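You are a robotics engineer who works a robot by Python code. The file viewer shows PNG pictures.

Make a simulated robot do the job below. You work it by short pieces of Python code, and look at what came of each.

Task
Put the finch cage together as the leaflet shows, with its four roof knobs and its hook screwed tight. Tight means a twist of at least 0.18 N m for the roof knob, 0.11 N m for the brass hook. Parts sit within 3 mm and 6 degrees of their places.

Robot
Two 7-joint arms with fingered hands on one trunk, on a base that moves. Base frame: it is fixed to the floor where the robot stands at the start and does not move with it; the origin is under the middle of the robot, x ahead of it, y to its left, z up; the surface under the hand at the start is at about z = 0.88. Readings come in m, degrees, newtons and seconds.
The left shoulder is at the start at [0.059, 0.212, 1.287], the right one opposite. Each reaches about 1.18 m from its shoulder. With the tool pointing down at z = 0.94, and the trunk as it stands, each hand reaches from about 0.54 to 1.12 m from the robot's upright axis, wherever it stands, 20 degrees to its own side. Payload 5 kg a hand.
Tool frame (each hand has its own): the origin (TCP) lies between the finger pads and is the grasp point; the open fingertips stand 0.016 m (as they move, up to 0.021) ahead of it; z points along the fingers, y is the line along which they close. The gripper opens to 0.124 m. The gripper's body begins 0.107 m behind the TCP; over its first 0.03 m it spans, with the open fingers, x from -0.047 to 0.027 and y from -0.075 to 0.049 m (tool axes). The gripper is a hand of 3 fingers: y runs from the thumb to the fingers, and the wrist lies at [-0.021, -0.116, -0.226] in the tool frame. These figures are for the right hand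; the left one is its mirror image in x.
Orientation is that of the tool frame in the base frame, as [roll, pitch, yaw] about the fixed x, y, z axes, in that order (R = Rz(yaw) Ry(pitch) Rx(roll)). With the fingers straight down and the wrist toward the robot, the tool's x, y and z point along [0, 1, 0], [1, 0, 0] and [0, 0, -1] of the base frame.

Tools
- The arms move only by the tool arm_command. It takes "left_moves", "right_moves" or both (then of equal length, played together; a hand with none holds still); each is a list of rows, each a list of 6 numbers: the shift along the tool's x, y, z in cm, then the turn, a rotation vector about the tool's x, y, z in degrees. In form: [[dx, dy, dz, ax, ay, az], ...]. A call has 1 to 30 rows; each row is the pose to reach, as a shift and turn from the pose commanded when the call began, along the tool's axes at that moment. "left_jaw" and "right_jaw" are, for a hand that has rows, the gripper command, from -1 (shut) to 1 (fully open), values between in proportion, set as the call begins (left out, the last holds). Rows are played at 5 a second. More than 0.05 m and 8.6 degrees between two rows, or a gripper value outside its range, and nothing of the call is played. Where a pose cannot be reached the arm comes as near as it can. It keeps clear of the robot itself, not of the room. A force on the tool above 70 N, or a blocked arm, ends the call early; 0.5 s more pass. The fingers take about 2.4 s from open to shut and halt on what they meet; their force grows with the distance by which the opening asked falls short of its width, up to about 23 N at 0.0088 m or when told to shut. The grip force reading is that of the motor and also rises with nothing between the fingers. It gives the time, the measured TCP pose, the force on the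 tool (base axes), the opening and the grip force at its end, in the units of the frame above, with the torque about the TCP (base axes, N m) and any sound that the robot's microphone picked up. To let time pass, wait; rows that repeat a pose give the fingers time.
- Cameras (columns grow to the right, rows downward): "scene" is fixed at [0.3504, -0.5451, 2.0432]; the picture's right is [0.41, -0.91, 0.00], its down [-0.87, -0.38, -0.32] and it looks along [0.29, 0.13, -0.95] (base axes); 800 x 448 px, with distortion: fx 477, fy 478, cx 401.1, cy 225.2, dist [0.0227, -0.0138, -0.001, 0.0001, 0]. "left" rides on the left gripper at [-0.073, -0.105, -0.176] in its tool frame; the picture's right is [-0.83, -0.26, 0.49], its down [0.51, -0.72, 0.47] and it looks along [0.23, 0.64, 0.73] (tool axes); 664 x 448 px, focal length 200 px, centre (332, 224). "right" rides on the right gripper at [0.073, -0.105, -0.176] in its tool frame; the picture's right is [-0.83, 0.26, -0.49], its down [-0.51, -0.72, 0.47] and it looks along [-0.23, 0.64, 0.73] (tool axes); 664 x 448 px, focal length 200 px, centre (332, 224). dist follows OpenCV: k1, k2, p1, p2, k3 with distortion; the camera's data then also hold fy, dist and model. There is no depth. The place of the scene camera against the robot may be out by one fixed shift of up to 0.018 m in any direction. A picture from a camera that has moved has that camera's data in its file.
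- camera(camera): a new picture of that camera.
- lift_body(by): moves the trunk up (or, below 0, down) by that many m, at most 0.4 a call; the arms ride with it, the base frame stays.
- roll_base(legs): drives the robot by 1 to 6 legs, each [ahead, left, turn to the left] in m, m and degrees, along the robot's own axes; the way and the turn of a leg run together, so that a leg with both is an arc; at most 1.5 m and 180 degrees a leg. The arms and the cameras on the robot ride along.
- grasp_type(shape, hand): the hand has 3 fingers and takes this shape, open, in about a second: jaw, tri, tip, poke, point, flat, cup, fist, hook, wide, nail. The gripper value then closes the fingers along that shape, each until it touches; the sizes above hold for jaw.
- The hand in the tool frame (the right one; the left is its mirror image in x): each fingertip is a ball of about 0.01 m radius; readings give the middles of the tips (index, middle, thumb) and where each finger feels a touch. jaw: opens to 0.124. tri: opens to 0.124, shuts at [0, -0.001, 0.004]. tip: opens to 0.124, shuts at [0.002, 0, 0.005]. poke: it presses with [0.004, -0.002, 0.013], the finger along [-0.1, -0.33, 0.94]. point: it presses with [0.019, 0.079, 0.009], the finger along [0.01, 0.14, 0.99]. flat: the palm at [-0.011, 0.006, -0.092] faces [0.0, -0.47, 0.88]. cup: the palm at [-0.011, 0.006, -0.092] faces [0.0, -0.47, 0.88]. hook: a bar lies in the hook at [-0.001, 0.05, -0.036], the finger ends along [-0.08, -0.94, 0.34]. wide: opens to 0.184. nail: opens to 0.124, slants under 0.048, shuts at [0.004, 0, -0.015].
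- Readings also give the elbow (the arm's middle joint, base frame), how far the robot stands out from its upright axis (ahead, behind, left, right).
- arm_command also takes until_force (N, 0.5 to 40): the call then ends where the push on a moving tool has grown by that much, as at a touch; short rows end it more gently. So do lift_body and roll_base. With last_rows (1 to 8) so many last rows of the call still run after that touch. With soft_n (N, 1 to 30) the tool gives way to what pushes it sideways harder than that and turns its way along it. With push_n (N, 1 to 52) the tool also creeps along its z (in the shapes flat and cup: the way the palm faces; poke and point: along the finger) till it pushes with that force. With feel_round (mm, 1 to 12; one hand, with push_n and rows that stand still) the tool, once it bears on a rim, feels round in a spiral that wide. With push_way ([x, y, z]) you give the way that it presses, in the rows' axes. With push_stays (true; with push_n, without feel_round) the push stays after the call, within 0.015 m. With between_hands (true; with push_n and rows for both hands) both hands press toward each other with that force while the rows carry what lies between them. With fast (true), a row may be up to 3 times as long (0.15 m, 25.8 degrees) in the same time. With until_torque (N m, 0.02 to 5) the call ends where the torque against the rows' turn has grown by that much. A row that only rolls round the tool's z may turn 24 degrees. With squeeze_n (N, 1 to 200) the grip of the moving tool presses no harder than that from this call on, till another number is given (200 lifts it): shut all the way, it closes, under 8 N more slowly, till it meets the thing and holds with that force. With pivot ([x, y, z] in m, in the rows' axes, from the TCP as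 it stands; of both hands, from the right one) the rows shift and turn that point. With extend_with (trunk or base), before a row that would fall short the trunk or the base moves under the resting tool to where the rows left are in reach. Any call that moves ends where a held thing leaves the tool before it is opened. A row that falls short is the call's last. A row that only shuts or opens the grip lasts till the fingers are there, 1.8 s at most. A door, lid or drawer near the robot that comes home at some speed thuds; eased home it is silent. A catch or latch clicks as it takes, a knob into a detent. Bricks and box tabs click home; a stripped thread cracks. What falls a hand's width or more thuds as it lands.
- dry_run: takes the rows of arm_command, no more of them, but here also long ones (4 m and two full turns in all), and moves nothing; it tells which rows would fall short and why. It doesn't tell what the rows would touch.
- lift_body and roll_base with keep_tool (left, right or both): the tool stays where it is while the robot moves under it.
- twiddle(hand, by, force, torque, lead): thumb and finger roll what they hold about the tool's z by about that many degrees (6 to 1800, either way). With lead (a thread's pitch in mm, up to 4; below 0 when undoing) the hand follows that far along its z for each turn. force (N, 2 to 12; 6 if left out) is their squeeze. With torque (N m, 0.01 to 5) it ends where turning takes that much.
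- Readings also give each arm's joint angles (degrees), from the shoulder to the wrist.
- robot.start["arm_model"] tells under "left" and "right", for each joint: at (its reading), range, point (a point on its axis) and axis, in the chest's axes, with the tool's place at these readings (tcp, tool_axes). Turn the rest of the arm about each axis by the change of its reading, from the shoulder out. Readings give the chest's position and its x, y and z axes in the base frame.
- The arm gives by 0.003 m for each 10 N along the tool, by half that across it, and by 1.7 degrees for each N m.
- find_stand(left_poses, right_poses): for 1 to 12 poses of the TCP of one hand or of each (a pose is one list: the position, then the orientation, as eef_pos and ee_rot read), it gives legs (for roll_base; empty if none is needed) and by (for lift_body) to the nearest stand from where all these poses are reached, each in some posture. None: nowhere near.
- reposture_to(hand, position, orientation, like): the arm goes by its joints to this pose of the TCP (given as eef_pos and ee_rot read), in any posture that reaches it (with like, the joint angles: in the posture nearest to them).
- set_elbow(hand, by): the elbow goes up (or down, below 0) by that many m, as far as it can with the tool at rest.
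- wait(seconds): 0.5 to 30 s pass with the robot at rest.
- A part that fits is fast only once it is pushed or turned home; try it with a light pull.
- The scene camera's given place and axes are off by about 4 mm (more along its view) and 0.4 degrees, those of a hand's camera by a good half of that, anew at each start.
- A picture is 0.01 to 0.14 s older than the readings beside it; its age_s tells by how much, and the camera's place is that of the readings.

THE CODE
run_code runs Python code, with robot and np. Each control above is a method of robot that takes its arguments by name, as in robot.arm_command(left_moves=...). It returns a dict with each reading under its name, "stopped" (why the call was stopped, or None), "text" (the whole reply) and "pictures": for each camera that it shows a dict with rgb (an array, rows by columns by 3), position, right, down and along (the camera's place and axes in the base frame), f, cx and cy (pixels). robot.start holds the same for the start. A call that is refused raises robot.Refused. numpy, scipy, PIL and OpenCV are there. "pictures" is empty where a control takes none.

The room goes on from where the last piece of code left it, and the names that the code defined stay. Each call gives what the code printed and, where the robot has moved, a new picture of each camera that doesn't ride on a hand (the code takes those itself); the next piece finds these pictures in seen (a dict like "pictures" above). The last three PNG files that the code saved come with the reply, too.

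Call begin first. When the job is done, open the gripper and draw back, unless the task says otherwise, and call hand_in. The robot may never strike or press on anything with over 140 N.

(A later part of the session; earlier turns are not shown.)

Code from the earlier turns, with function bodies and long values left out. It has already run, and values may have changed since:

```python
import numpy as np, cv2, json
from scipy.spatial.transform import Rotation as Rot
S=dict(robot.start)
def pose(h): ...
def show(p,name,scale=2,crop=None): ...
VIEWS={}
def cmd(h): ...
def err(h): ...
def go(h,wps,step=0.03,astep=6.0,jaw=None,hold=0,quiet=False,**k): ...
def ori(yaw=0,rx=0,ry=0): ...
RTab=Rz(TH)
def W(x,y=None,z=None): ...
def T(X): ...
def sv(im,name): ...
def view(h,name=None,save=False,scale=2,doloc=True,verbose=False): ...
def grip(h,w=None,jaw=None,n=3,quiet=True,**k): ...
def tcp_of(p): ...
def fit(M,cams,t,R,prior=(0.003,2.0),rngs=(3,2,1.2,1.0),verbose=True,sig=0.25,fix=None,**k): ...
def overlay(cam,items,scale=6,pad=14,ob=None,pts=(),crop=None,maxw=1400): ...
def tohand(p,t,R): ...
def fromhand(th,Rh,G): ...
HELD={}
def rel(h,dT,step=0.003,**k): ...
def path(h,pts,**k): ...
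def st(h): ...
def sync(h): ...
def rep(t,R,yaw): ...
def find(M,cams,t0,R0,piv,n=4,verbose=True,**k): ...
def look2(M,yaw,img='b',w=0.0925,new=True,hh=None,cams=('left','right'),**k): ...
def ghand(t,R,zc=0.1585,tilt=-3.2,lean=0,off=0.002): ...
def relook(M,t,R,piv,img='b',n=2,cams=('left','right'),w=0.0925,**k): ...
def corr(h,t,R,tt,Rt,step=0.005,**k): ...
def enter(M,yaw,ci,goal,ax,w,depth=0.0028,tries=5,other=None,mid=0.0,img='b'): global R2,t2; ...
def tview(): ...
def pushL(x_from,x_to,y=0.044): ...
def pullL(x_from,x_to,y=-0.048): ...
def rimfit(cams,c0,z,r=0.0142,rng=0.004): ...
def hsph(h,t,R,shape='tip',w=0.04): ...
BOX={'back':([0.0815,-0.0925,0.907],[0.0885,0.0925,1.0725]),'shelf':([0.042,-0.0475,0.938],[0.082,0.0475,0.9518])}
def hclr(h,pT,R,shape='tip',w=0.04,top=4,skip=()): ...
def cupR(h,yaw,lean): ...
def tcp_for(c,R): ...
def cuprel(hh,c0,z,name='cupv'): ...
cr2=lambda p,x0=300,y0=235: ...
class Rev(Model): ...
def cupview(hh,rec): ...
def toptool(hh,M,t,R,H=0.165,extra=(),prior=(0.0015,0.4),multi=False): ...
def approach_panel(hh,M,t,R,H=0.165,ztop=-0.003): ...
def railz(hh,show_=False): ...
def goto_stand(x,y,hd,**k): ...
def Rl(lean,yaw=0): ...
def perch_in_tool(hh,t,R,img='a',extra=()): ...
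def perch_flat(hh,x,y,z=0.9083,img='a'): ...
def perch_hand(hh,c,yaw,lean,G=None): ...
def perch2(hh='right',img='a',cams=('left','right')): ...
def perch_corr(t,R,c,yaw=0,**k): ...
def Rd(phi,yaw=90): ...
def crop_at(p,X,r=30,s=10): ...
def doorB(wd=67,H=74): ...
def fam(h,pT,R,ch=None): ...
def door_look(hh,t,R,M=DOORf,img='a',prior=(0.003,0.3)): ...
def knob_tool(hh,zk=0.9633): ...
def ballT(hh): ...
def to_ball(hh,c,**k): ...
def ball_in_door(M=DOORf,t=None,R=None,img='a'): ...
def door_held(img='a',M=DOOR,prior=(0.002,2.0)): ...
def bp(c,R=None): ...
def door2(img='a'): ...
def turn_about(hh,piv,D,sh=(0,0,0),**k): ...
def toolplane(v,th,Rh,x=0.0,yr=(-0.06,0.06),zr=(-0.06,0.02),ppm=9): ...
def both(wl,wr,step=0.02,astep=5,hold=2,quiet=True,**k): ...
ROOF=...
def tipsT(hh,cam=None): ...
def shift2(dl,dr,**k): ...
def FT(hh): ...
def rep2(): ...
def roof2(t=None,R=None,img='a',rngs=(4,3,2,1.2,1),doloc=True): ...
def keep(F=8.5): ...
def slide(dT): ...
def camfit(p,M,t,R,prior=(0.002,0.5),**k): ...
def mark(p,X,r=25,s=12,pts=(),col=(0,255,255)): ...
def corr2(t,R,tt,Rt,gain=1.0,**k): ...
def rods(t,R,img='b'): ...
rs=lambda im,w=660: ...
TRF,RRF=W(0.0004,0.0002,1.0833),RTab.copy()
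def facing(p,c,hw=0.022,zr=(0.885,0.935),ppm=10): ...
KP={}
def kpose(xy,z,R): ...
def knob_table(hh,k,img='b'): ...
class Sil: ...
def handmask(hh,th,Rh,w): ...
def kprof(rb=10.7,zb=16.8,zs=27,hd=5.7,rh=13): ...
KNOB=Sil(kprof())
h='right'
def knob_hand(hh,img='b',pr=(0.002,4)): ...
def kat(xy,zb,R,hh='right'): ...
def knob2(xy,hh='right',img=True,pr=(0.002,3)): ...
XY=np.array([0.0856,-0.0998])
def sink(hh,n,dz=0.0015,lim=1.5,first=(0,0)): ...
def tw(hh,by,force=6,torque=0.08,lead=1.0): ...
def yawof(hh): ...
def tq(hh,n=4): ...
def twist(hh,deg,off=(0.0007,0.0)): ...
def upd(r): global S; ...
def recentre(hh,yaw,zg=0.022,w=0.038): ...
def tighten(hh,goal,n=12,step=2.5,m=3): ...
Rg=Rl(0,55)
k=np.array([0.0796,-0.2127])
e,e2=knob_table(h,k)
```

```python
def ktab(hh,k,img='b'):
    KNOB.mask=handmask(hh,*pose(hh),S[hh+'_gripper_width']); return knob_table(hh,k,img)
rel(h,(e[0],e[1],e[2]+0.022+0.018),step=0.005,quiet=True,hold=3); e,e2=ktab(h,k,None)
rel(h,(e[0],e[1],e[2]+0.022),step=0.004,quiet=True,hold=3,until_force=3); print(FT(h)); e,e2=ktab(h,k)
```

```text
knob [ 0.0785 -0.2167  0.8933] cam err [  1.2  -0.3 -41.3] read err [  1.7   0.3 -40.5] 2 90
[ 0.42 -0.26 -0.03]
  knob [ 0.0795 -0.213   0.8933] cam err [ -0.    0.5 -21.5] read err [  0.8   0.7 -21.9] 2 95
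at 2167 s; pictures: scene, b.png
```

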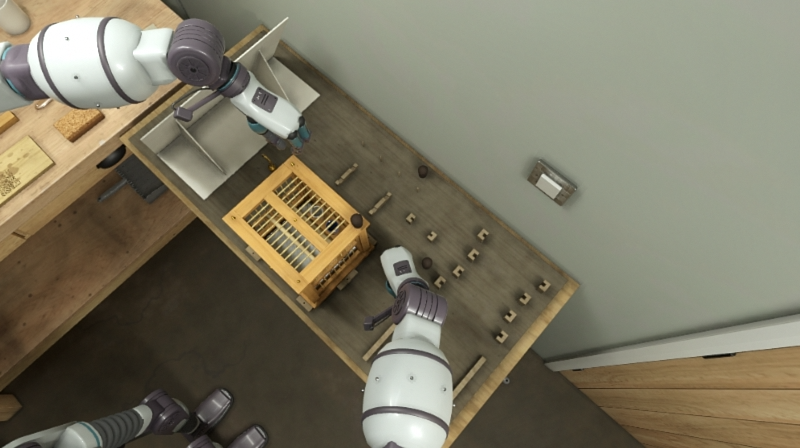

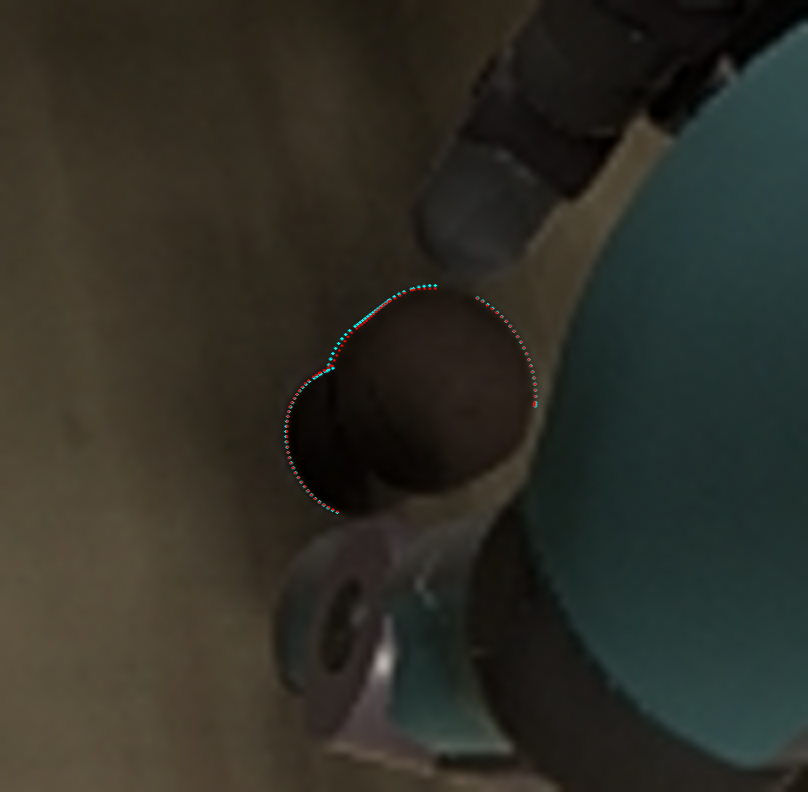

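```python
r=grip(h,jaw=-1,n=8,squeeze_n=7); print(S['right_touch'],S['right_gripper_width'],S['right_grip_force'])
HELD[h]=(np.array([0.0008,0.0,0.027]),np.diag([1.,-1,-1]))
r=rel(h,(0,0,0.012),step=0.003,quiet=True,hold=2); print(S['right_touch'],FT(h),S['right_gripper_width'])
G1,p=knob_hand(h,'b')
r=path('left',[((0.08,0.14,1.22),ori(-62)),((-0.05,0.30,1.24),ori(-55))],step=0.02,astep=4); st('left')
```

```text
[[0.0019, 0.0139, 0.005], None, [0.0004, -0.012, 0.0038]] 0.0219 6.9
[[0.0027, 0.0139, 0.0044], None, [0.0006, -0.0122, 0.0041]] [ 0.01 -0.05 -0.01] 0.0219
  fit n [59] med 0.06 d [ 0.  -1.4 -0.6] [ 1.47 -2.06  0.06] sd [0.39 0.62 1.41] [1.65 0.82 3.98]
  base in tool [ 0.8  1.4 27.6] axis in tool [-0.036  0.025 -0.999] T [ 0.0807 -0.2123  0.9032]
left [-0.0516  0.298   1.2391] elbow [-0.47  0.65  1.39] [98.4, 67.0, -80.0, 105.6, 103.1, -64.5, -17.5] w 0.0119
at 2175 s; pictures: scene, b.png
```

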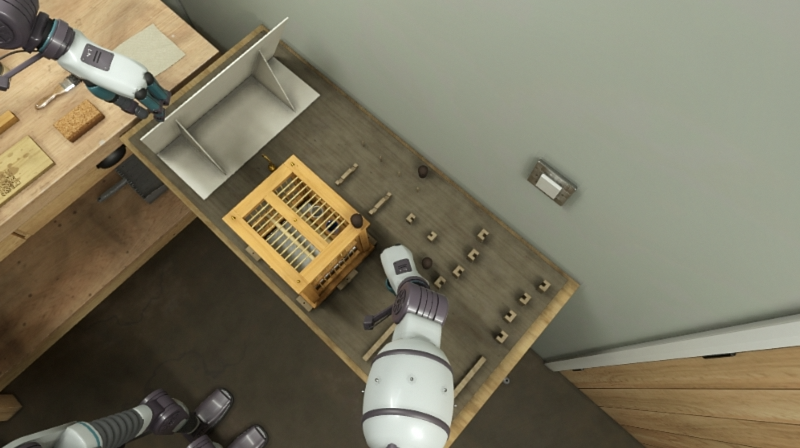

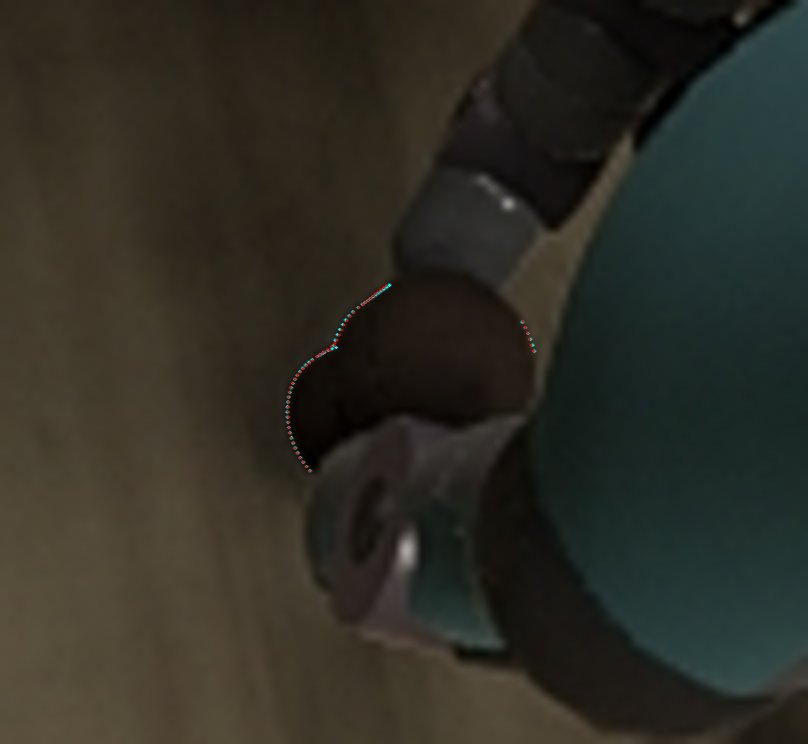

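```python
HELD[h]=(G1[0],HELD[h][1])
p0=T(cmd(h)[0]); Rp=Rl(0,55); XY=np.array([0.0853,0.1003])
r=path(h,[(np.r_[p0[:2],1.175],Rg)],step=0.015)
r=path(h,[(kat(XY,1.148,Rp),Rp)],step=0.015,astep=3)
r=path(h,[(kat(XY,1.117,Rp),Rp)],step=0.008,astep=3,hold=3)
print(S['right_touch'],S['right_gripper_width']); st(h); print(err(h))
t,R,G=knob2(XY); show(VIEWS['kq'],'a',2)
```

```text
[[0.0021, 0.0142, 0.005], None, [0.0004, -0.0115, 0.0036]] 0.0218
right [0.0841 0.0998 1.1451] elbow [-0.23 -0.35  1.46] [110.4, 22.0, -110.2, 81.9, 102.4, -39.4, 2.2] w 0.0218
(array([-0.6,  1.4,  0.5]), array([-0.  , -0.5 ,  0.18]))
  fit n [55, 128] med 0.12 d [0.4 0.6 2.7] [ 2.76 -2.53 -0.14] sd [0.12 0.12 0.14] [0.57 0.45 2.98]
  base in tool [ 1.2  0.8 24.9] axis in tool [-0.044  0.048 -0.998] base T [0.0837 0.1    1.1198] err mm [-1.6 -0.3] tilt deg [1.8 0.8] tcp cam-read [-0.6 -1.2 -0.4]
at 2186 s; pictures: scene, b.png, a.png
```

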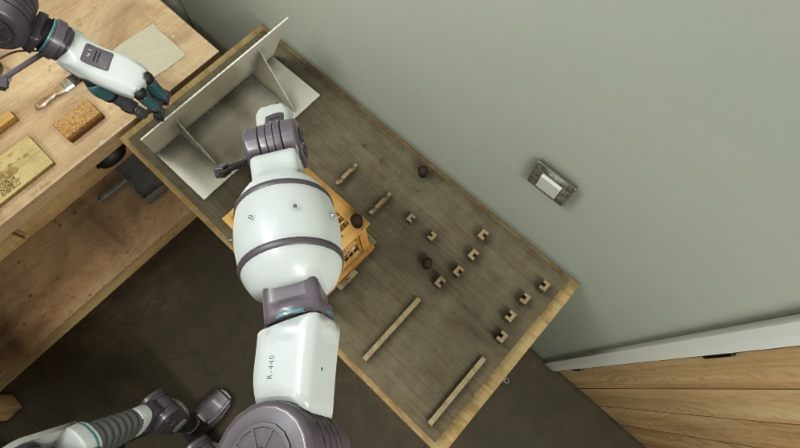

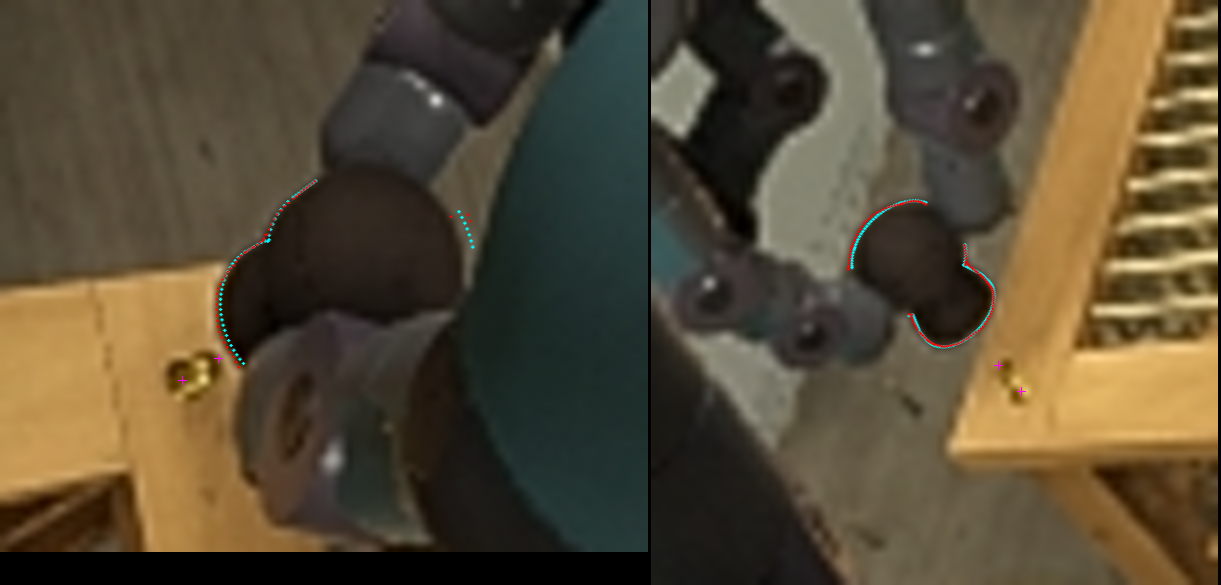

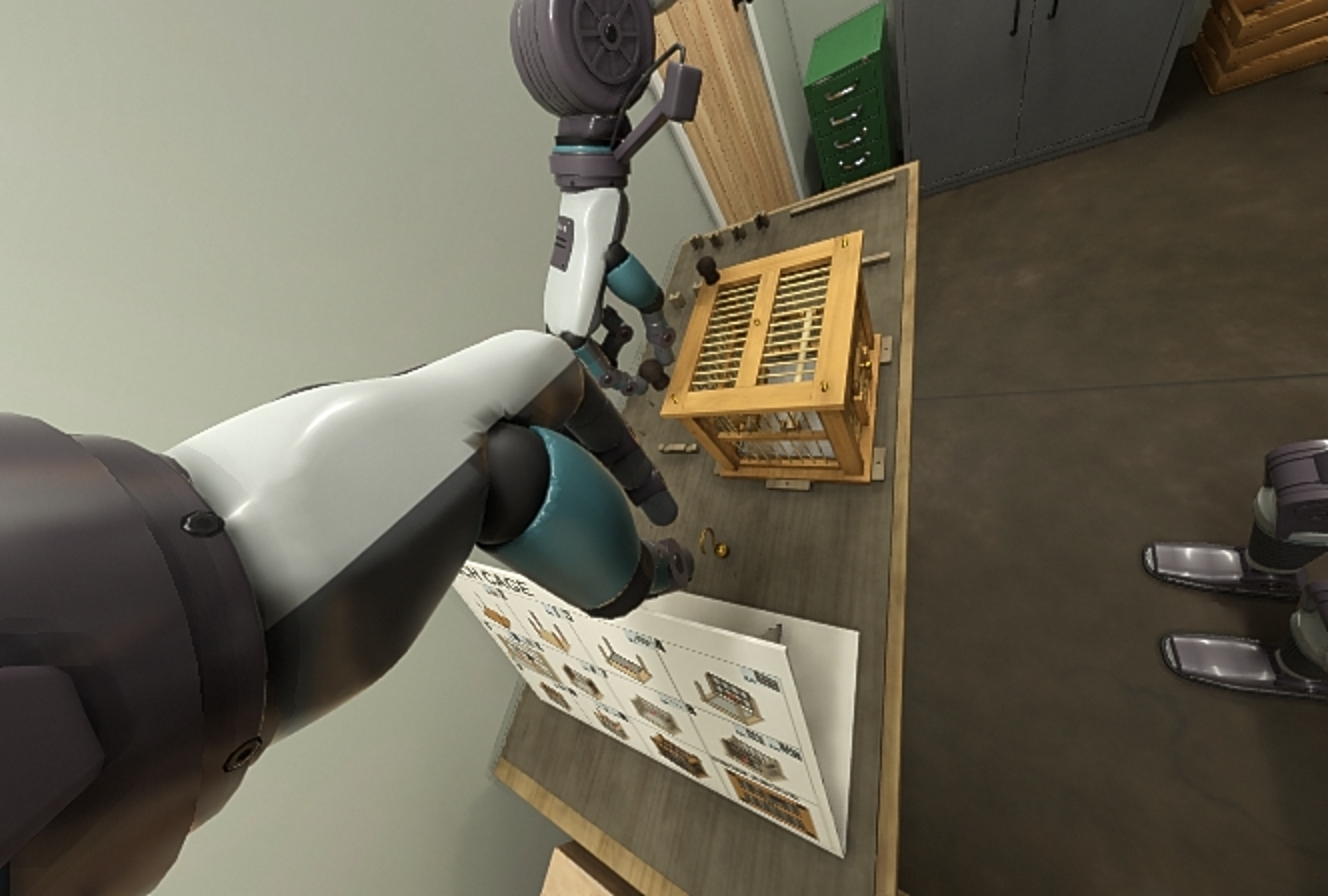

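```python
def knob1(xy,hh='right',zt=0.0273,img=True):
    p=camfit(view(hh),ROOF,TRF,RRF); VIEWS['kp']=p
    th,Rh=tcp_of(p); KNOB.mask=handmask(hh,th,Rh,S[hh+'_gripper_width'])
    t,R=fromhand(th,Rh,(np.r_[HELD[hh][0][:2],zt],HELD[hh][1])); t,R=fit(KNOB,[p],t,R,prior=(np.array([0.002,0.002,0.00005]),2),need=None,verbose=False)
    G=tohand(p,t,R); ax=RTab.T@R[:,2]
    print('  mono: base in tool',np.round(G[0]*1000,1),'base T',T(t),'err mm',np.round((T(t)[:2]-xy)*1000,1),'tilt',np.round(np.degrees(ax[:2]),1),'tcp cam-read',np.round((T(th)-T(pose(hh)[0]))*1000,1))
    if img: sv(overlay(p,[(KNOB,t,R)],pad=26,ob=fit.ob[0],scale=8,pts=[W(xy[0],xy[1],1.0833),W(xy[0],xy[1],1.096)]),'a')
    return t,R,G
t,R,G=knob1(XY,img=False)
rel(h,np.r_[XY,1.0995]-T(t),step=0.004,quiet=True,hold=3); print(FT(h))
t2,R2,G2=knob2(XY); t,R,G=knob1(XY,img=False)
```

```text
mono: base in tool [ 0.7  1.6 27.3] base T [0.0849 0.0998 1.1185] err mm [-0.4 -0.5] tilt [ 1.1 -0.5] tcp cam-read [ 0.3 -1.8  0.7]
[-0.18 -0.43 -0.29]
  fit n [58, 126] med 0.13 d [-0.1  0.3  0.4] [ 2.14 -1.82  0.53] sd [0.11 0.12 0.15] [0.59 0.42 3.09]
  base in tool [ 0.7  1.1 27.2] axis in tool [-0.032  0.038 -0.999] base T [0.0847 0.0995 1.1002] err mm [-0.6 -0.8] tilt deg [2.2 0.5] tcp cam-read [-0.1 -1.2  0.5]
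  mono: base in tool [ 0.7  1.2 27.3] base T [0.0848 0.0995 1.1001] err mm [-0.5 -0.8] tilt [ 1.6 -0. ] tcp cam-read [-0.1 -1.2  0.5]
at 2188 s; pictures: scene, b.png
```

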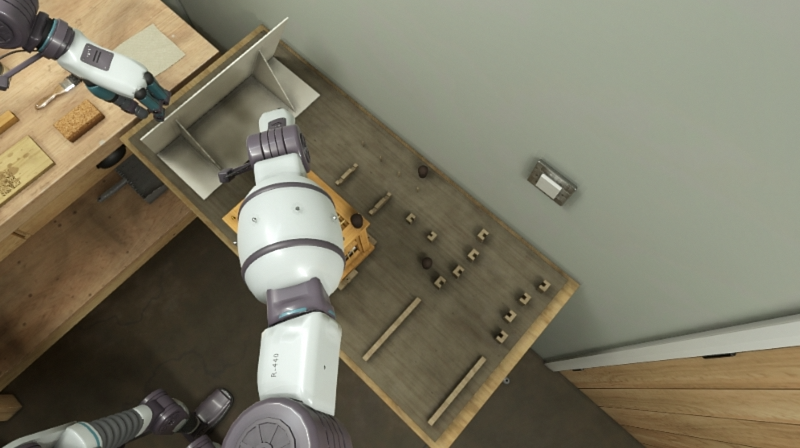

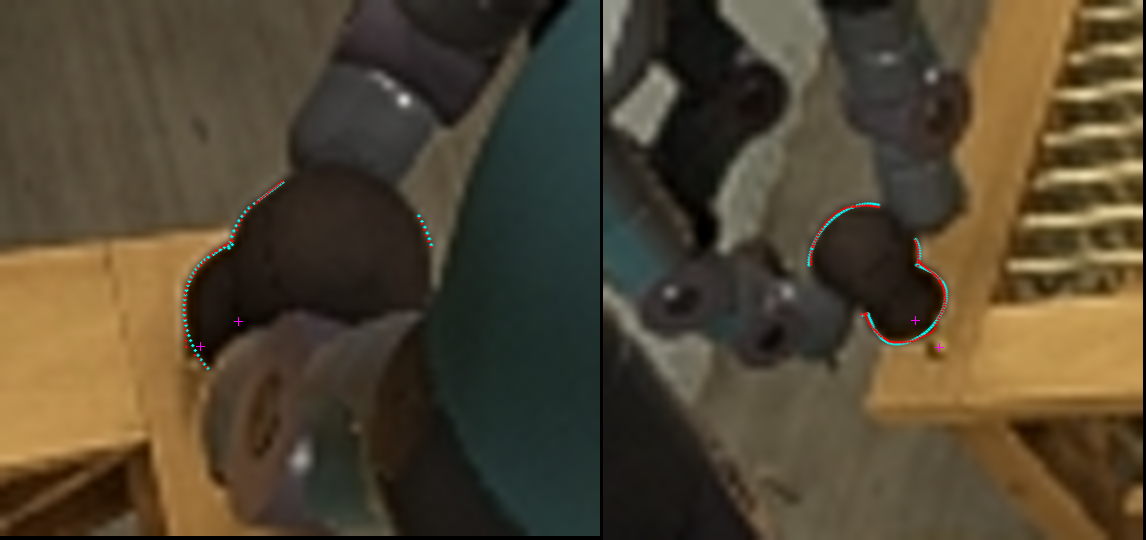

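```python
sink(h,8,first=(0.0005,0.0007))
t2,R2,G2=knob2(XY)
```

```text
0 [0.0861 0.0999 1.1241] [0.086  0.1001 1.127 ] [ 0.1 -0.1  0. ] 0.0218
1 [0.0861 0.0999 1.1226] [0.0858 0.0997 1.1237] [ 0.18 -0.12 -0.09] 0.0218
2 [0.0861 0.0999 1.1211] [0.0861 0.1004 1.1228] [ 0.08 -0.04 -0.35] 0.0218
3 [0.0861 0.0999 1.1196] [0.0848 0.0997 1.1198] [0.09 0.09 0.06] 0.0218
4 [0.0861 0.0999 1.1181] [0.0855 0.0997 1.1187] [-0.33 -0.42  0.28] 0.0218
5 [0.0861 0.0999 1.1166] [0.0863 0.0984 1.1174] [-0.27 -0.31 -0.15] 0.0218
6 [0.0861 0.0999 1.1151] [0.0867 0.0996 1.1156] [-0.41  0.06 -0.16] 0.0218
7 [0.0861 0.0999 1.1136] [0.0861 0.0989 1.1147] [-0.   -0.02 -0.22] 0.0218
  fit n [59, 126] med 0.1 d [0.2 0.4 0.6] [ 2.04 -2.45  0.65] sd [0.1  0.11 0.14] [0.75 0.52 3.17]
  base in tool [ 1.1  1.  27. ] axis in tool [-0.042  0.036 -0.998] base T [0.0852 0.1    1.0889] err mm [-0.1 -0.3] tilt deg [2.7 0.1] tcp cam-read [-0.8 -0.5  1.2]
at 2195 s; pictures: scene, b.png
```

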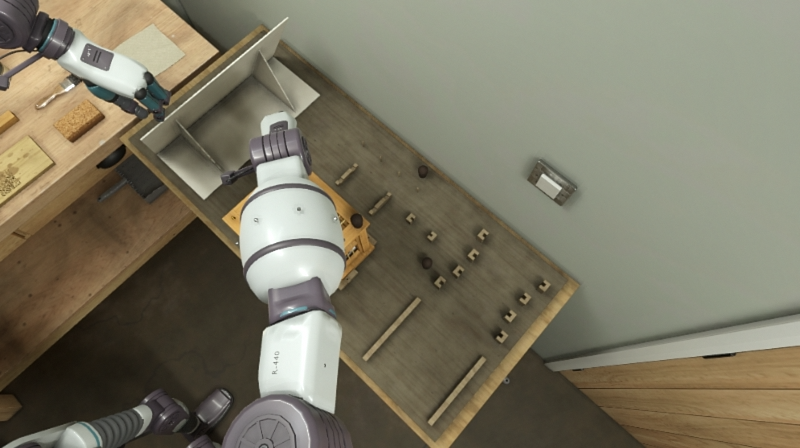

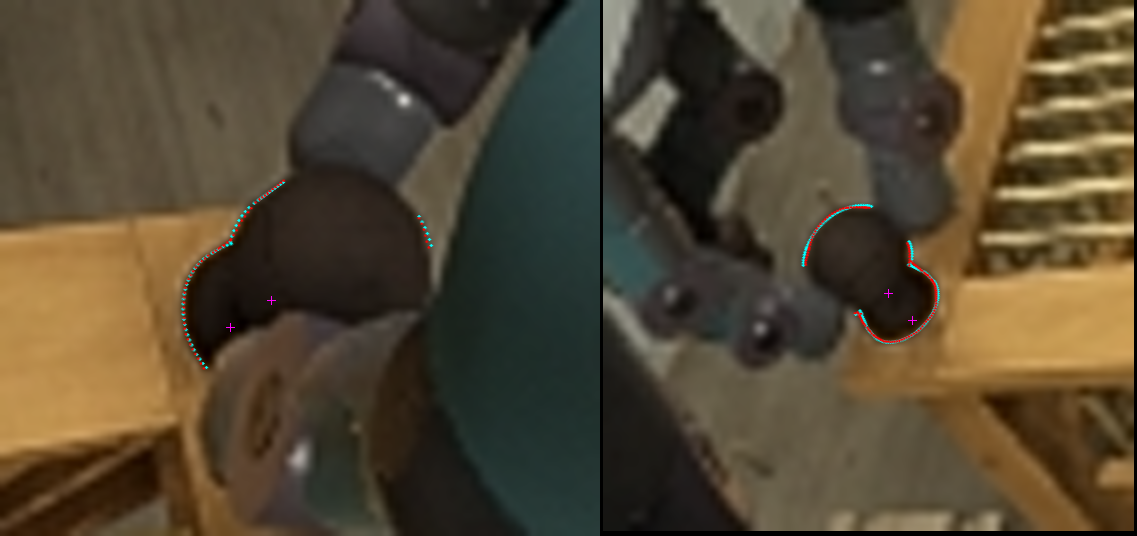

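```python
sink(h,6,dz=0.001,lim=2.0)
t2,R2,G2=knob2(XY,img=False)
if FT(h)[2]>1.5 and T(t2)[2]<1.0885:
    r=tw(h,1200)
    t2,R2,G2=knob2(XY); print(yawof(h))
```

```text
0 [0.0861 0.0999 1.1126] [0.0861 0.0993 1.1132] [-0.54 -0.29 -0.09] 0.0218
1 [0.0861 0.0999 1.1116] [0.0863 0.0997 1.1127] [-1.7  -0.66 -0.54] 0.0212
2 [0.0861 0.0999 1.1106] [0.0864 0.0999 1.1125] [-2.22 -1.28  1.36] 0.0212
  fit n [58, 119] med 0.11 d [0.4 1.1 0.9] [ 0.43 -1.28  1.49] sd [0.11 0.13 0.15] [0.66 0.47 4.09]
  base in tool [ 1.2  0.3 26.7] axis in tool [-0.022  0.008 -1.   ] base T [0.0846 0.0996 1.0866] err mm [-0.7 -0.7] tilt deg [ 0.9 -0.5] tcp cam-read [-1.2 -1.3  0.7]
at 2198 s; pictures: scene
```

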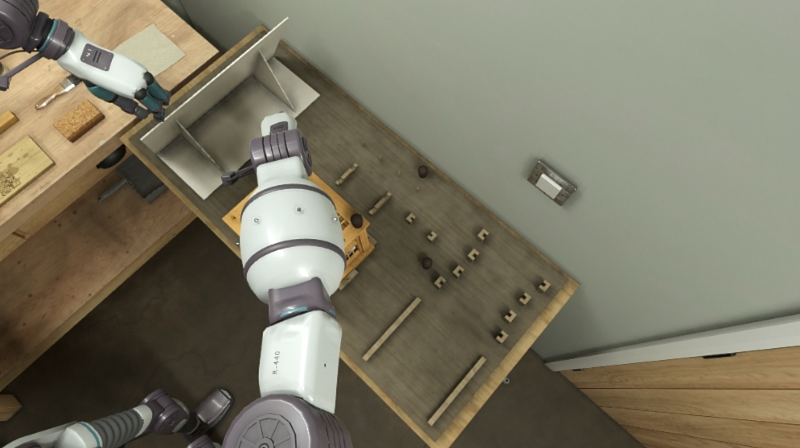

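```python
rel(h,(-0.0006,-0.0003,-0.0003),quiet=True,hold=3); print(FT(h))
r=tw(h,1200)
t2,R2,G2=knob2(XY); print(yawof(h))
```

```text
[-0.38 -0.4   2.2 ]
['time: 2267.2', 'right_wrist_force: [0.4, 0.9, -0.3]', 'right_ft_torque: [0.0, 0.01, 0.0]', 'right_gripper_width: 0.0313', 'fingers rolled: 1072.0', 'strokes: 28', 'stopped: the twist at the wrist rose to the torque asked for'] [0.086  0.099  1.1077] the twist at the wrist rose to the torque asked for
  fit n [75, 144] med 0.09 d [1.2 1.4 2.4] [ 0.88 -0.7  -0.14] sd [0.15 0.16 0.23] [0.52 0.37 1.15]
  base in tool [ 2.   0.  25.2] axis in tool [-0.012  0.015 -1.   ] base T [0.0841 0.1002 1.0843] err mm [-1.2 -0.1] tilt deg [ 1.3 -1.2] tcp cam-read [-1.2 -1.   1.8]
14.2
at 2267 s; pictures: scene, b.png
```

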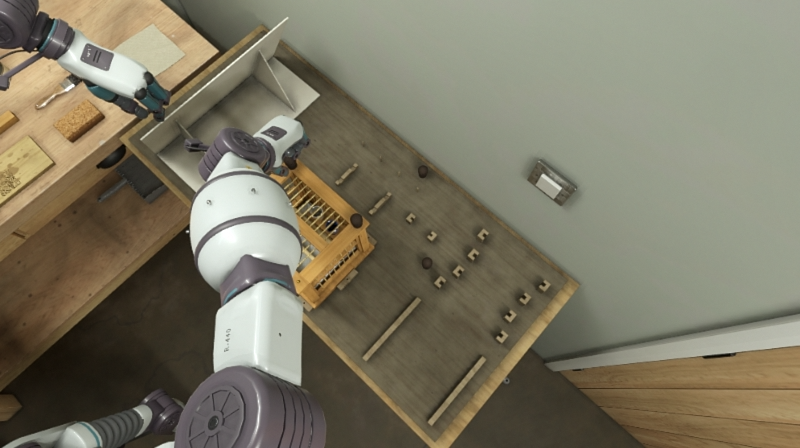

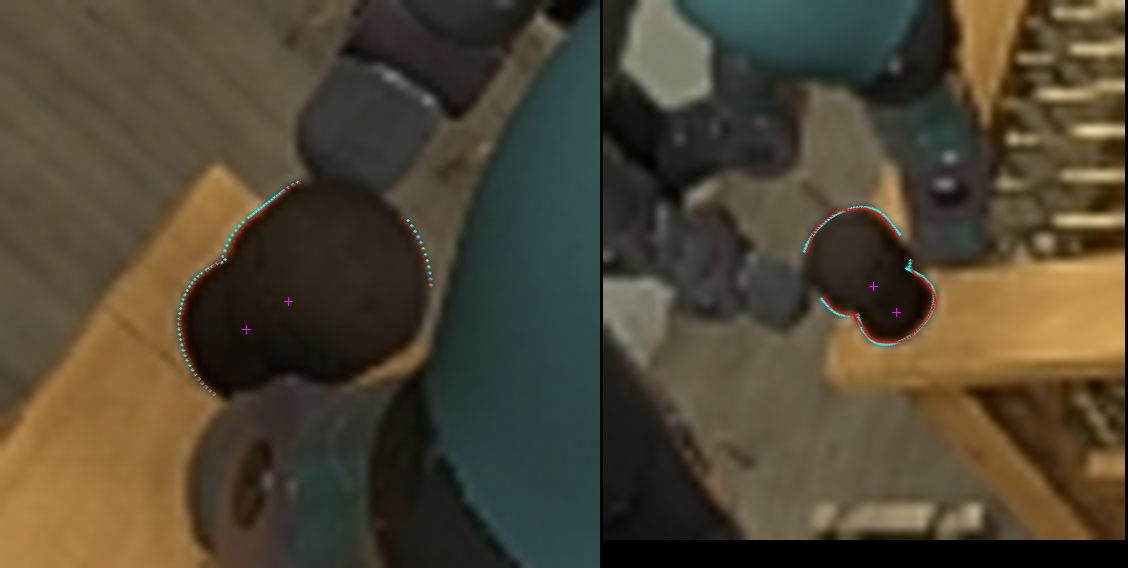

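```python
t,R,G=recentre(h,80)
r=grip(h,jaw=-1,n=6,squeeze_n=200); print(S['right_touch'],S['right_fingertips'],S['right_gripper_width'],S['right_grip_force'],tq(h))
tighten(h,0.21,n=10,step=5,m=3); st(h)
```

```text
fit n [82, 162] med 0.1 d [1.2 1.5 2.3] [  1.44  -0.36 -24.43] sd [0.15 0.16 0.22] [0.48 0.3  1.18]
  base in tool [ 2.  -0.1 25.3] axis in tool [-0.011  0.023 -1.   ] base T [0.084  0.1002 1.0843] err mm [-1.3 -0.1] tilt deg [ 1.8 -1. ] tcp cam-read [-1.2 -1.   1.8]
  fit n [83, 164] med 0.1 d [1.1 2.2 1. ] [ 0.27 -1.    1.09] sd [0.11 0.11 0.11] [0.4  0.31 1.55]
  base in tool [ 1.9 -0.8 26.6] axis in tool [-0.018  0.005 -1.   ] base T [0.0844 0.0995 1.0836] err mm [-0.9 -0.8] tilt deg [ 0.8 -0. ] tcp cam-read [ 0.7 -1.5  1.3]
[[0.0034, 0.0125, 0.0046], None, [0.0026, -0.0144, 0.0036]] [[0.0041, 0.0184, 0.0054], [-0.0125, -0.0038, -0.0706], [0.0014, -0.0205, 0.0027]] 0.0203 22.7 (array([ 0.002, -0.031, -0.06 ]), array([ 3. , -1.2, -0.2]))
0 75.5 [0.12 0.13 0.16 0.13] 0.135 [ 2.6 -1.6  0.8] 0.019 23.2 touch x [0.0008, None, 0.002] tips x 0.0019 -0.0005
1 70.6 [0.14 0.15 0.13 0.15] 0.143 [ 3.9 -0.1  0.6] 0.019 22.9 touch x [0.0014, None, 0.0029] tips x 0.0019 0.0012
2 65.5 [0.19 0.18 0.17 0.19] 0.182 [ 1.8 -2.   0.6] 0.019 22.9 touch x [0.0006, None, 0.0021] tips x 0.0019 0.0012
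3 60.4 [0.12 0.15 0.18 0.16] 0.152 [ 1.9 -1.8  0.5] 0.0194 23.2 touch x [0.001, None, 0.001] tips x 0.0019 -0.0002
4 55.6 [0.19 0.21 0.14 0.18] 0.18 [ 2.1 -1.7  0.3] 0.0194 23.3 touch x [0.0015, None, 0.001] tips x 0.0019 -0.0002
5 50.6 [0.21 0.22 0.18 0.2 ] 0.202 [ 1.6 -2.1  0.1] 0.0194 23.3 touch x [0.0005, None, 0.0009] tips x 0.0019 -0.0002
6 45.5 [0.2  0.2  0.22 0.25] 0.218 [ 0.8 -1.   0.7] 0.0196 22.6 touch x [0.0014, None, 0.0] tips x 0.0014 -0.0002
right [0.0861 0.1011 1.108 ] elbow [-0.23 -0.34  1.47] [111.3, 20.4, -115.5, 84.2, 91.7, -35.9, 21.6] w 0.0196
at 2297 s; pictures: scene
```

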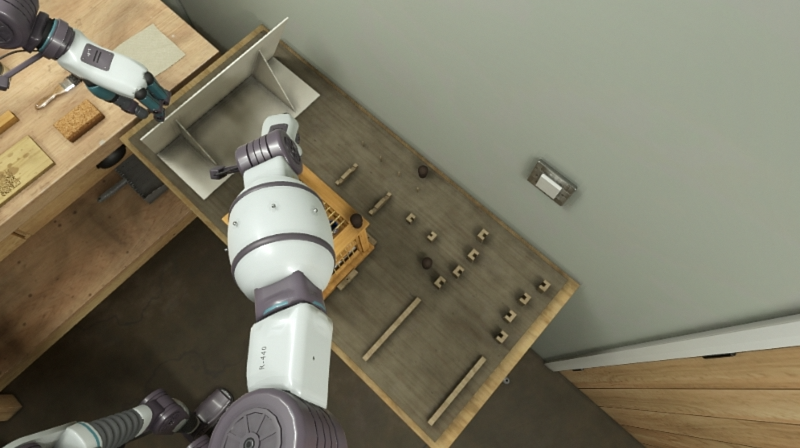

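```python
tighten(h,0.245,n=6,step=4,m=4)
grip(h,0.04,n=5,squeeze_n=200); sync(h); print(tq(h))
t,R,G=knob2(XY)
rel(h,(0,0,0.05),step=0.01,quiet=True)
```

```text
0 41.6 [0.2  0.22 0.2  0.2  0.21] 0.206 [ 0.9 -2.6 -0.3] 0.019 23.4 touch x [0.0008, None, -0.0003] tips x 0.0014 -0.0001
1 37.7 [0.18 0.18 0.2  0.18 0.19] 0.186 [ 0.9 -2.8  0.4] 0.0185 23.2 touch x [0.0022, None, 0.0011] tips x 0.0023 0.001
2 33.6 [0.15 0.13 0.16 0.14 0.21] 0.158 [-1.5 -2.  -0.5] 0.019 22.8 touch x [0.0008, None, 0.0015] tips x 0.0018 0.0025
3 29.7 [0.23 0.19 0.16 0.19 0.19] 0.192 [-2.6 -0.2  0.2] 0.019 22.7 touch x [0.0006, None, 0.0006] tips x 0.0018 0.0007
4 25.5 [0.19 0.19 0.18 0.21 0.21] 0.196 [-2.3  0.6  0.1] 0.0197 22.8 touch x [0.0007, None, 0.0009] tips x 0.0018 -0.0003
5 21.7 [0.19 0.22 0.2  0.22 0.24] 0.214 [-1.8  0.6 -0. ] 0.0194 22.9 touch x [0.0028, None, -0.0007] tips x 0.0018 -0.0012
(array([0.002, 0.009, 0.   ]), array([ 0. , -0.1, -0. ]))
  fit n [97, 180] med 0.09 d [-1.1  1.6  0.5] [ 0.7  -0.77 22.51] sd [0.15 0.14 0.2 ] [0.35 0.38 1.42]
  base in tool [-0.3 -0.2 27.1] axis in tool [-0.011  0.014 -1.   ] base T [0.0842 0.1002 1.0845] err mm [-1.1 -0.1] tilt deg [ 1.3 -0.9] tcp cam-read [-1.1 -0.9  3.4]
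at 2321 s; pictures: scene, b.png
```

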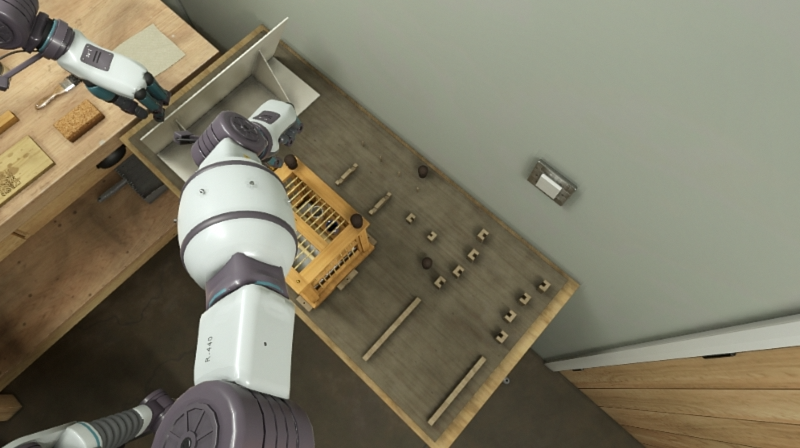

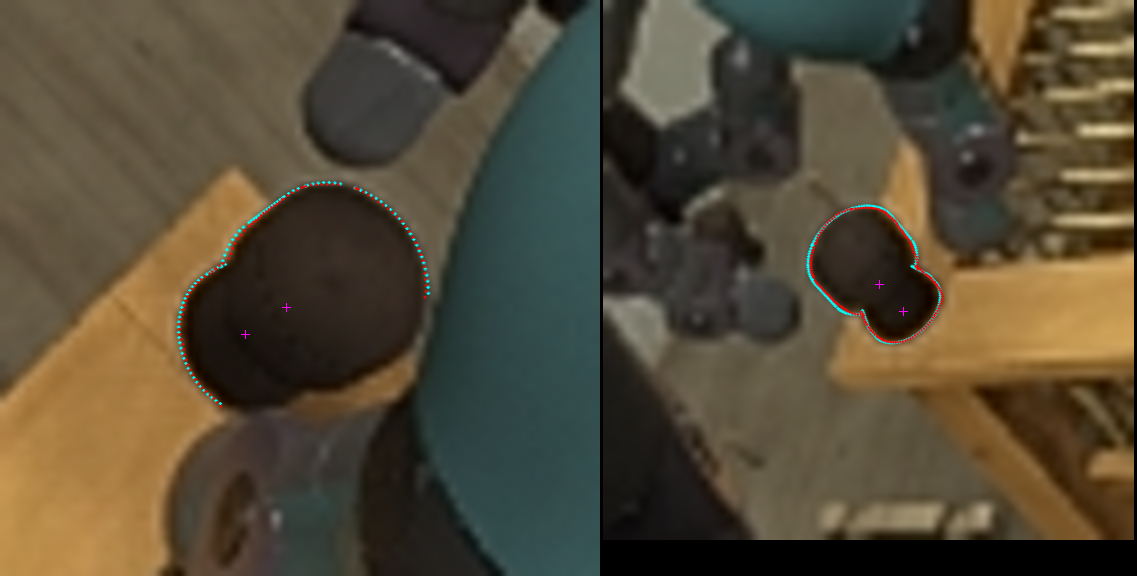

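```python
tc,Rc=cmd(h)
go(h,[(tc,Rl(0,60))],astep=5,quiet=True)
rel(h,(0,0,-0.05),step=0.008,quiet=True,hold=3)
t,R,G=recentre(h,60)
r=grip(h,jaw=-1,n=6,squeeze_n=200); print(S['right_touch'],S['right_gripper_width'],S['right_grip_force'],tq(h))
def turn_until(hh,deg,tqq,astep=1.5,off=(0.001,0.0)):
    tc,Rc=cmd(hh); piv=tc+Rc@np.array([off[0]*(1 if hh=='right' else -1),off[1],0]); D=Rot.from_rotvec(np.radians([0,0,-deg])).as_matrix(); y0=yawof(hh)
    r=go(hh,[(piv+D@(tc-piv),D@Rc)],astep=astep,hold=0,quiet=True,until_torque=tqq)
    print('turned',round(y0-yawof(hh),1),'torque',np.round(RTab.T@S[hh+'_ft_torque'],2),FT(hh),S.get(hh+'_touch'),tq(hh))
    return r
r=turn_until(h,24,0.25)
```

```text
fit n [79, 179] med 0.1 d [-3.   0.7  1.5] [-0.18 -0.55 -7.12] sd [0.14 0.11 0.13] [0.37 0.36 1.5 ]
  base in tool [-2.2  0.7 26.1] axis in tool [-0.009 -0.004 -1.   ] base T [0.0847 0.0996 1.0835] err mm [-0.6 -0.7] tilt deg [ 0.4 -0.3] tcp cam-read [-0.7 -0.5  2.6]
  fit n [89, 179] med 0.09 d [1.2 1.6 1. ] [-0.22 -0.81 18.72] sd [0.12 0.1  0.11] [0.32 0.33 1.4 ]
  base in tool [ 2.1 -0.3 26.6] axis in tool [-0.014 -0.001 -1.   ] base T [0.0845 0.0996 1.0835] err mm [-0.8 -0.7] tilt deg [ 0.7 -0.3] tcp cam-read [-1.5 -0.8  0.2]
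[[0.0015, 0.0119, 0.0052], None, [0.0029, -0.0144, 0.0034]] 0.0195 22.8 (array([ 0.052, -0.054, -0.01 ]), array([2. , 1.4, 0.2]))
turned 23.6 torque [ 0.06 -0.03  0.24] [1.58 0.32 1.2 ] [[0.0018, 0.0112, 0.0047], None, [0.0001, -0.0141, 0.003]] (array([ 0.037, -0.032,  0.255]), array([1. , 0.2, 0.4]))
at 2340 s; pictures: scene
```

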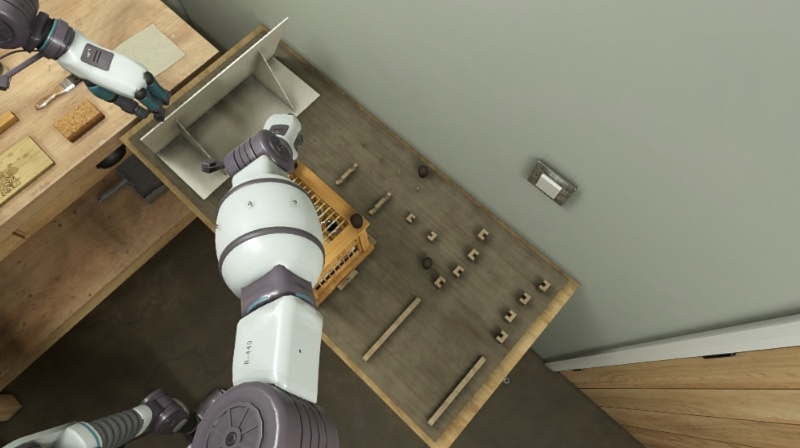

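```python
grip(h,0.04,n=5,squeeze_n=200); sync(h); print(tq(h,2))
rel(h,(0,0,0.06),step=0.01,quiet=True)
Rg=Rl(0,45); k=np.array([0.1576,-0.2414])
print([hclr(h,kpose(k,z,Rg),Rg,'tip',0.04,top=3) for z in (0.9153,0.96,1.02,1.08)])
r=path(h,[(kpose(k,1.165,Rg),Rg)],step=0.025,astep=5); st(h)
r=path(h,[(kpose(k,0.965,Rg),Rg)],step=0.02,astep=5,until_force=6); st(h); print(err(h))
e,e2=ktab(h,k); p=view(h,'k3'); show(p,'a',2)
```

```text
(array([0.008, 0.008, 0.015]), array([-0.2, -0.2, -0.1]))
[[(0.1082, 'palmA', 'roof'), (0.1083, 'index', 'FR'), (0.1092, 'index', 'roof')], [(0.0973, 'index', 'roof'), (0.0983, 'palmA', 'roof'), (0.1083, 'index', 'FR')], [(0.102, 'index', 'roof'), (0.1063, 'palmA', 'roof'), (0.1148, 'index', 'FR')], [(0.1117, 'index', 'roof'), (0.1246, 'index', 'FR'), (0.1319, 'index', 'rodFR')]]
right [ 0.1593 -0.2404  1.1661] elbow [-0.32 -0.51  1.43] [107.4, 43.8, -105.1, 72.1, 113.5, -49.7, -23.4] w 0.0423
right [ 0.1599 -0.2431  0.9667] elbow [-0.3  -0.49  1.34] [93.2, 41.3, -106.4, 67.3, 113.7, -36.9, -30.7] w 0.0423
(array([ 1. , -1.8, -2.7]), array([ 0.45,  0.22, -0.02]))
  knob [ 0.157  -0.2416  0.8933] cam err [ -0.1   0.5 -68.9] read err [ -1.5   1.3 -69. ] 2 121
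at 2357 s; pictures: scene, b.png, a.png
```

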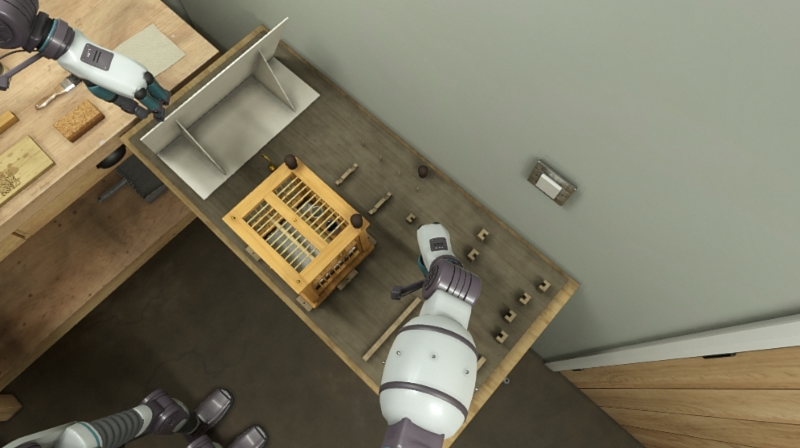

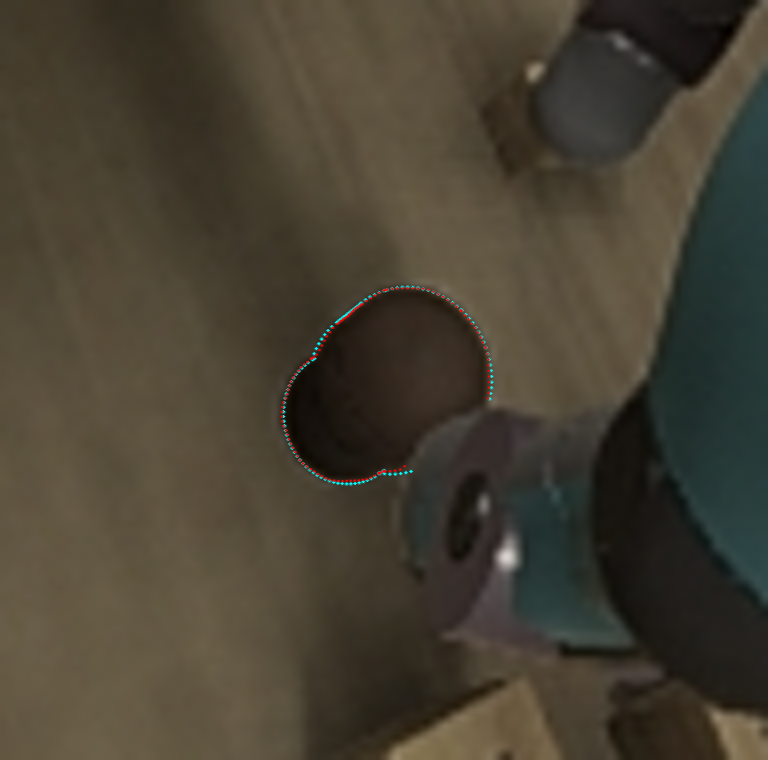

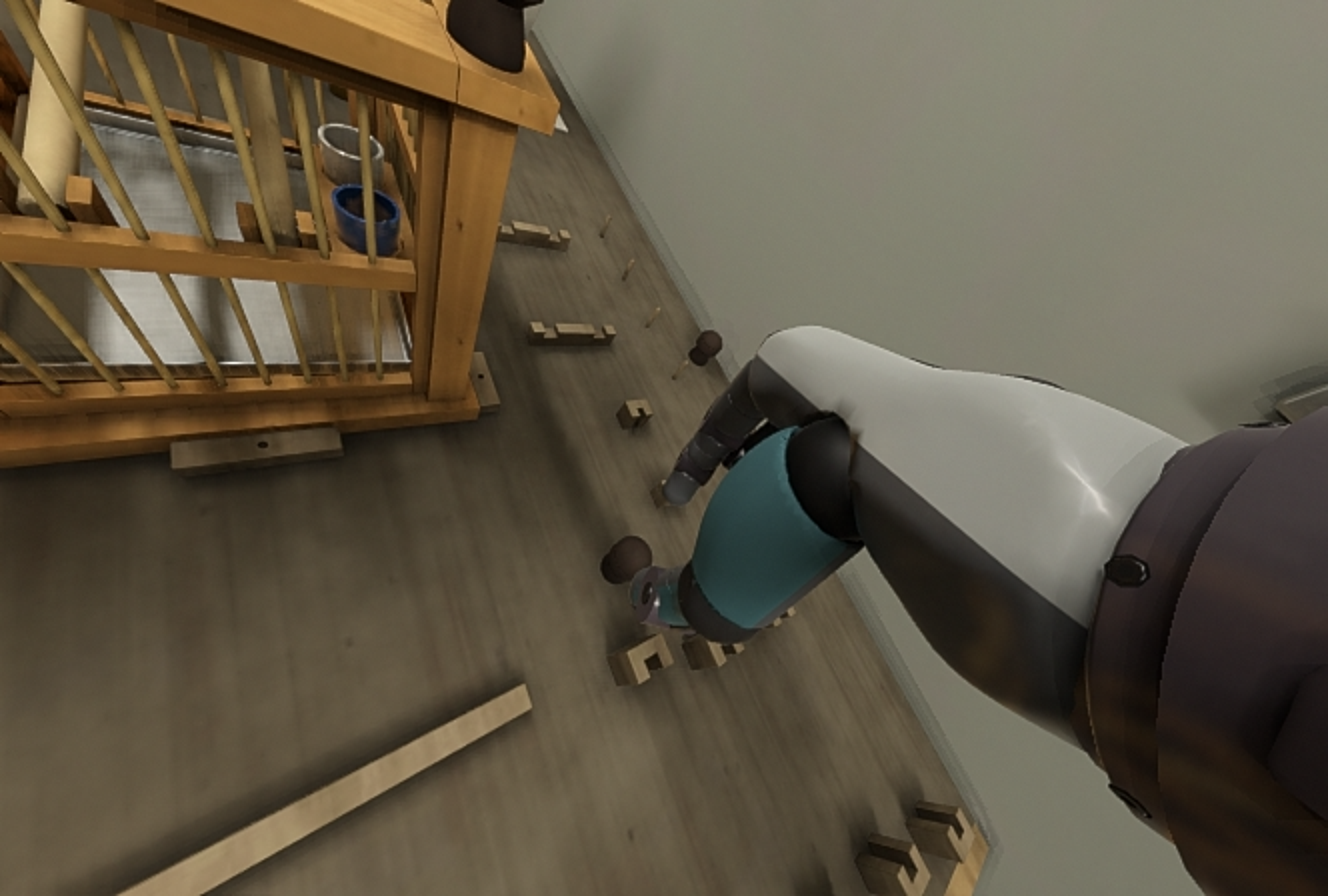

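```python
def onz(p,u,v,z):
    d=p['along']+p['right']*(u-p['cx'])/p['f']+p['down']*(v-p['cy'])/p['f']; s=(z-p['position'][2])/d[2]; return T(p['position']+s*d)
p=VIEWS['k3']
for uv in [(623,654),(661,634),(672,662),(636,684)]:
    print([onz(p,uv[0]/2,uv[1]/2,z)[:2].round(3) for z in (0.913,0.918,0.923)])
print(onz(p,608/2,658/2,0.8933),onz(p,615/2,684/2,0.8933))
KNOB.mask=None
k4=onz(p,698/2,356/2,0.8933); print(k4)
t4,R4=fit(KNOB,[p],W(k4[0],k4[1],0.8933),RTab,prior=(np.array([0.005,0.005,0.00002]),0.02),need=None); print(T(t4))
sv(overlay(p,[(KNOB,t4,R4)],pad=30,ob=fit.ob[0],scale=10),'b')
print({k_:v for k_,v in BOX.items()})
```

```text
[array([ 0.132, -0.288]), array([ 0.13 , -0.287]), array([ 0.128, -0.287])]
[array([ 0.159, -0.289]), array([ 0.156, -0.288]), array([ 0.153, -0.287])]
[array([ 0.158, -0.305]), array([ 0.156, -0.304]), array([ 0.153, -0.303])]
[array([ 0.133, -0.304]), array([ 0.131, -0.303]), array([ 0.129, -0.303])]
[ 0.1312 -0.2878  0.8933] [ 0.1299 -0.3018  0.8933]
[ 0.3344 -0.0691  0.8933]
  fit n [197] med 0.18 d [-2.3 -2.7 -0. ] [ 0.  0. -0.] sd [0.17 0.12 0.02] [0.02 0.02 0.02]
[ 0.3321 -0.0718  0.8933]
{'back': ([0.0815, -0.0925, 0.907], [0.0885, 0.0925, 1.0725]), 'shelf': ([0.042, -0.0475, 0.938], [0.082, 0.0475, 0.9518]), 'NL': ([-0.095, 0.09000000000000001, 0.9], [-0.07500000000000001, 0.11, 1.0735]), 'rodNL': ([-0.08700000000000001, 0.098, 0.9], [-0.083, 0.10200000000000001, 1.097]), 'NR': ([-0.095, -0.11, 0.9], [-0.07500000000000001, -0.09000000000000001, 1.0735]), 'rodNR': ([-0.08700000000000001, -0.10200000000000001, 0.9], [-0.083, -0.098, 1.097]), 'FL': ([0.07500000000000001, 0.09000000000000001, 0.9], [0.095, 0.11, 1.0735]), 'rodFL': ([0.083, 0.098, 0.9], [0.08700000000000001, 0.10200000000000001, 1.097]), 'FR': ([0.07500000000000001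, -0.11, 0.9], [0.095, -0.09000000000000001, 1.0735]), 'rodFR': ([0.083, -0.10200000000000001, 0.9], [0.08700000000000001, -0.098, 1.097]), 'sideR': ([-0.0775, -0.1035, 0.907], [0.0775, -0.0965, 1.0725]), 'sideL': ([-0.0775, 0.0965, 0.907], [0.0775, 0.1035, 1.0725]), 'perchB': ([0.021, -0.095, 0.991], [0.031, 0.095, 1.002]), 'perchF': ([-0.031, -0.095, 0.991], [-0.021, 0.095, 1.002]), 'roof': ([-0.103, -0.118, 1.073], [0.103, 0.118, 1.0835]), 'frontc': ([-0.0885, -0.0925, 0.907], [-0.0815, 0.0925, 1.0725]), 'guides': ([-0.099, -0.042, 0.907], [-0.0885, 0.042, 0.975])}
at 2357 s; pictures: b.png
```

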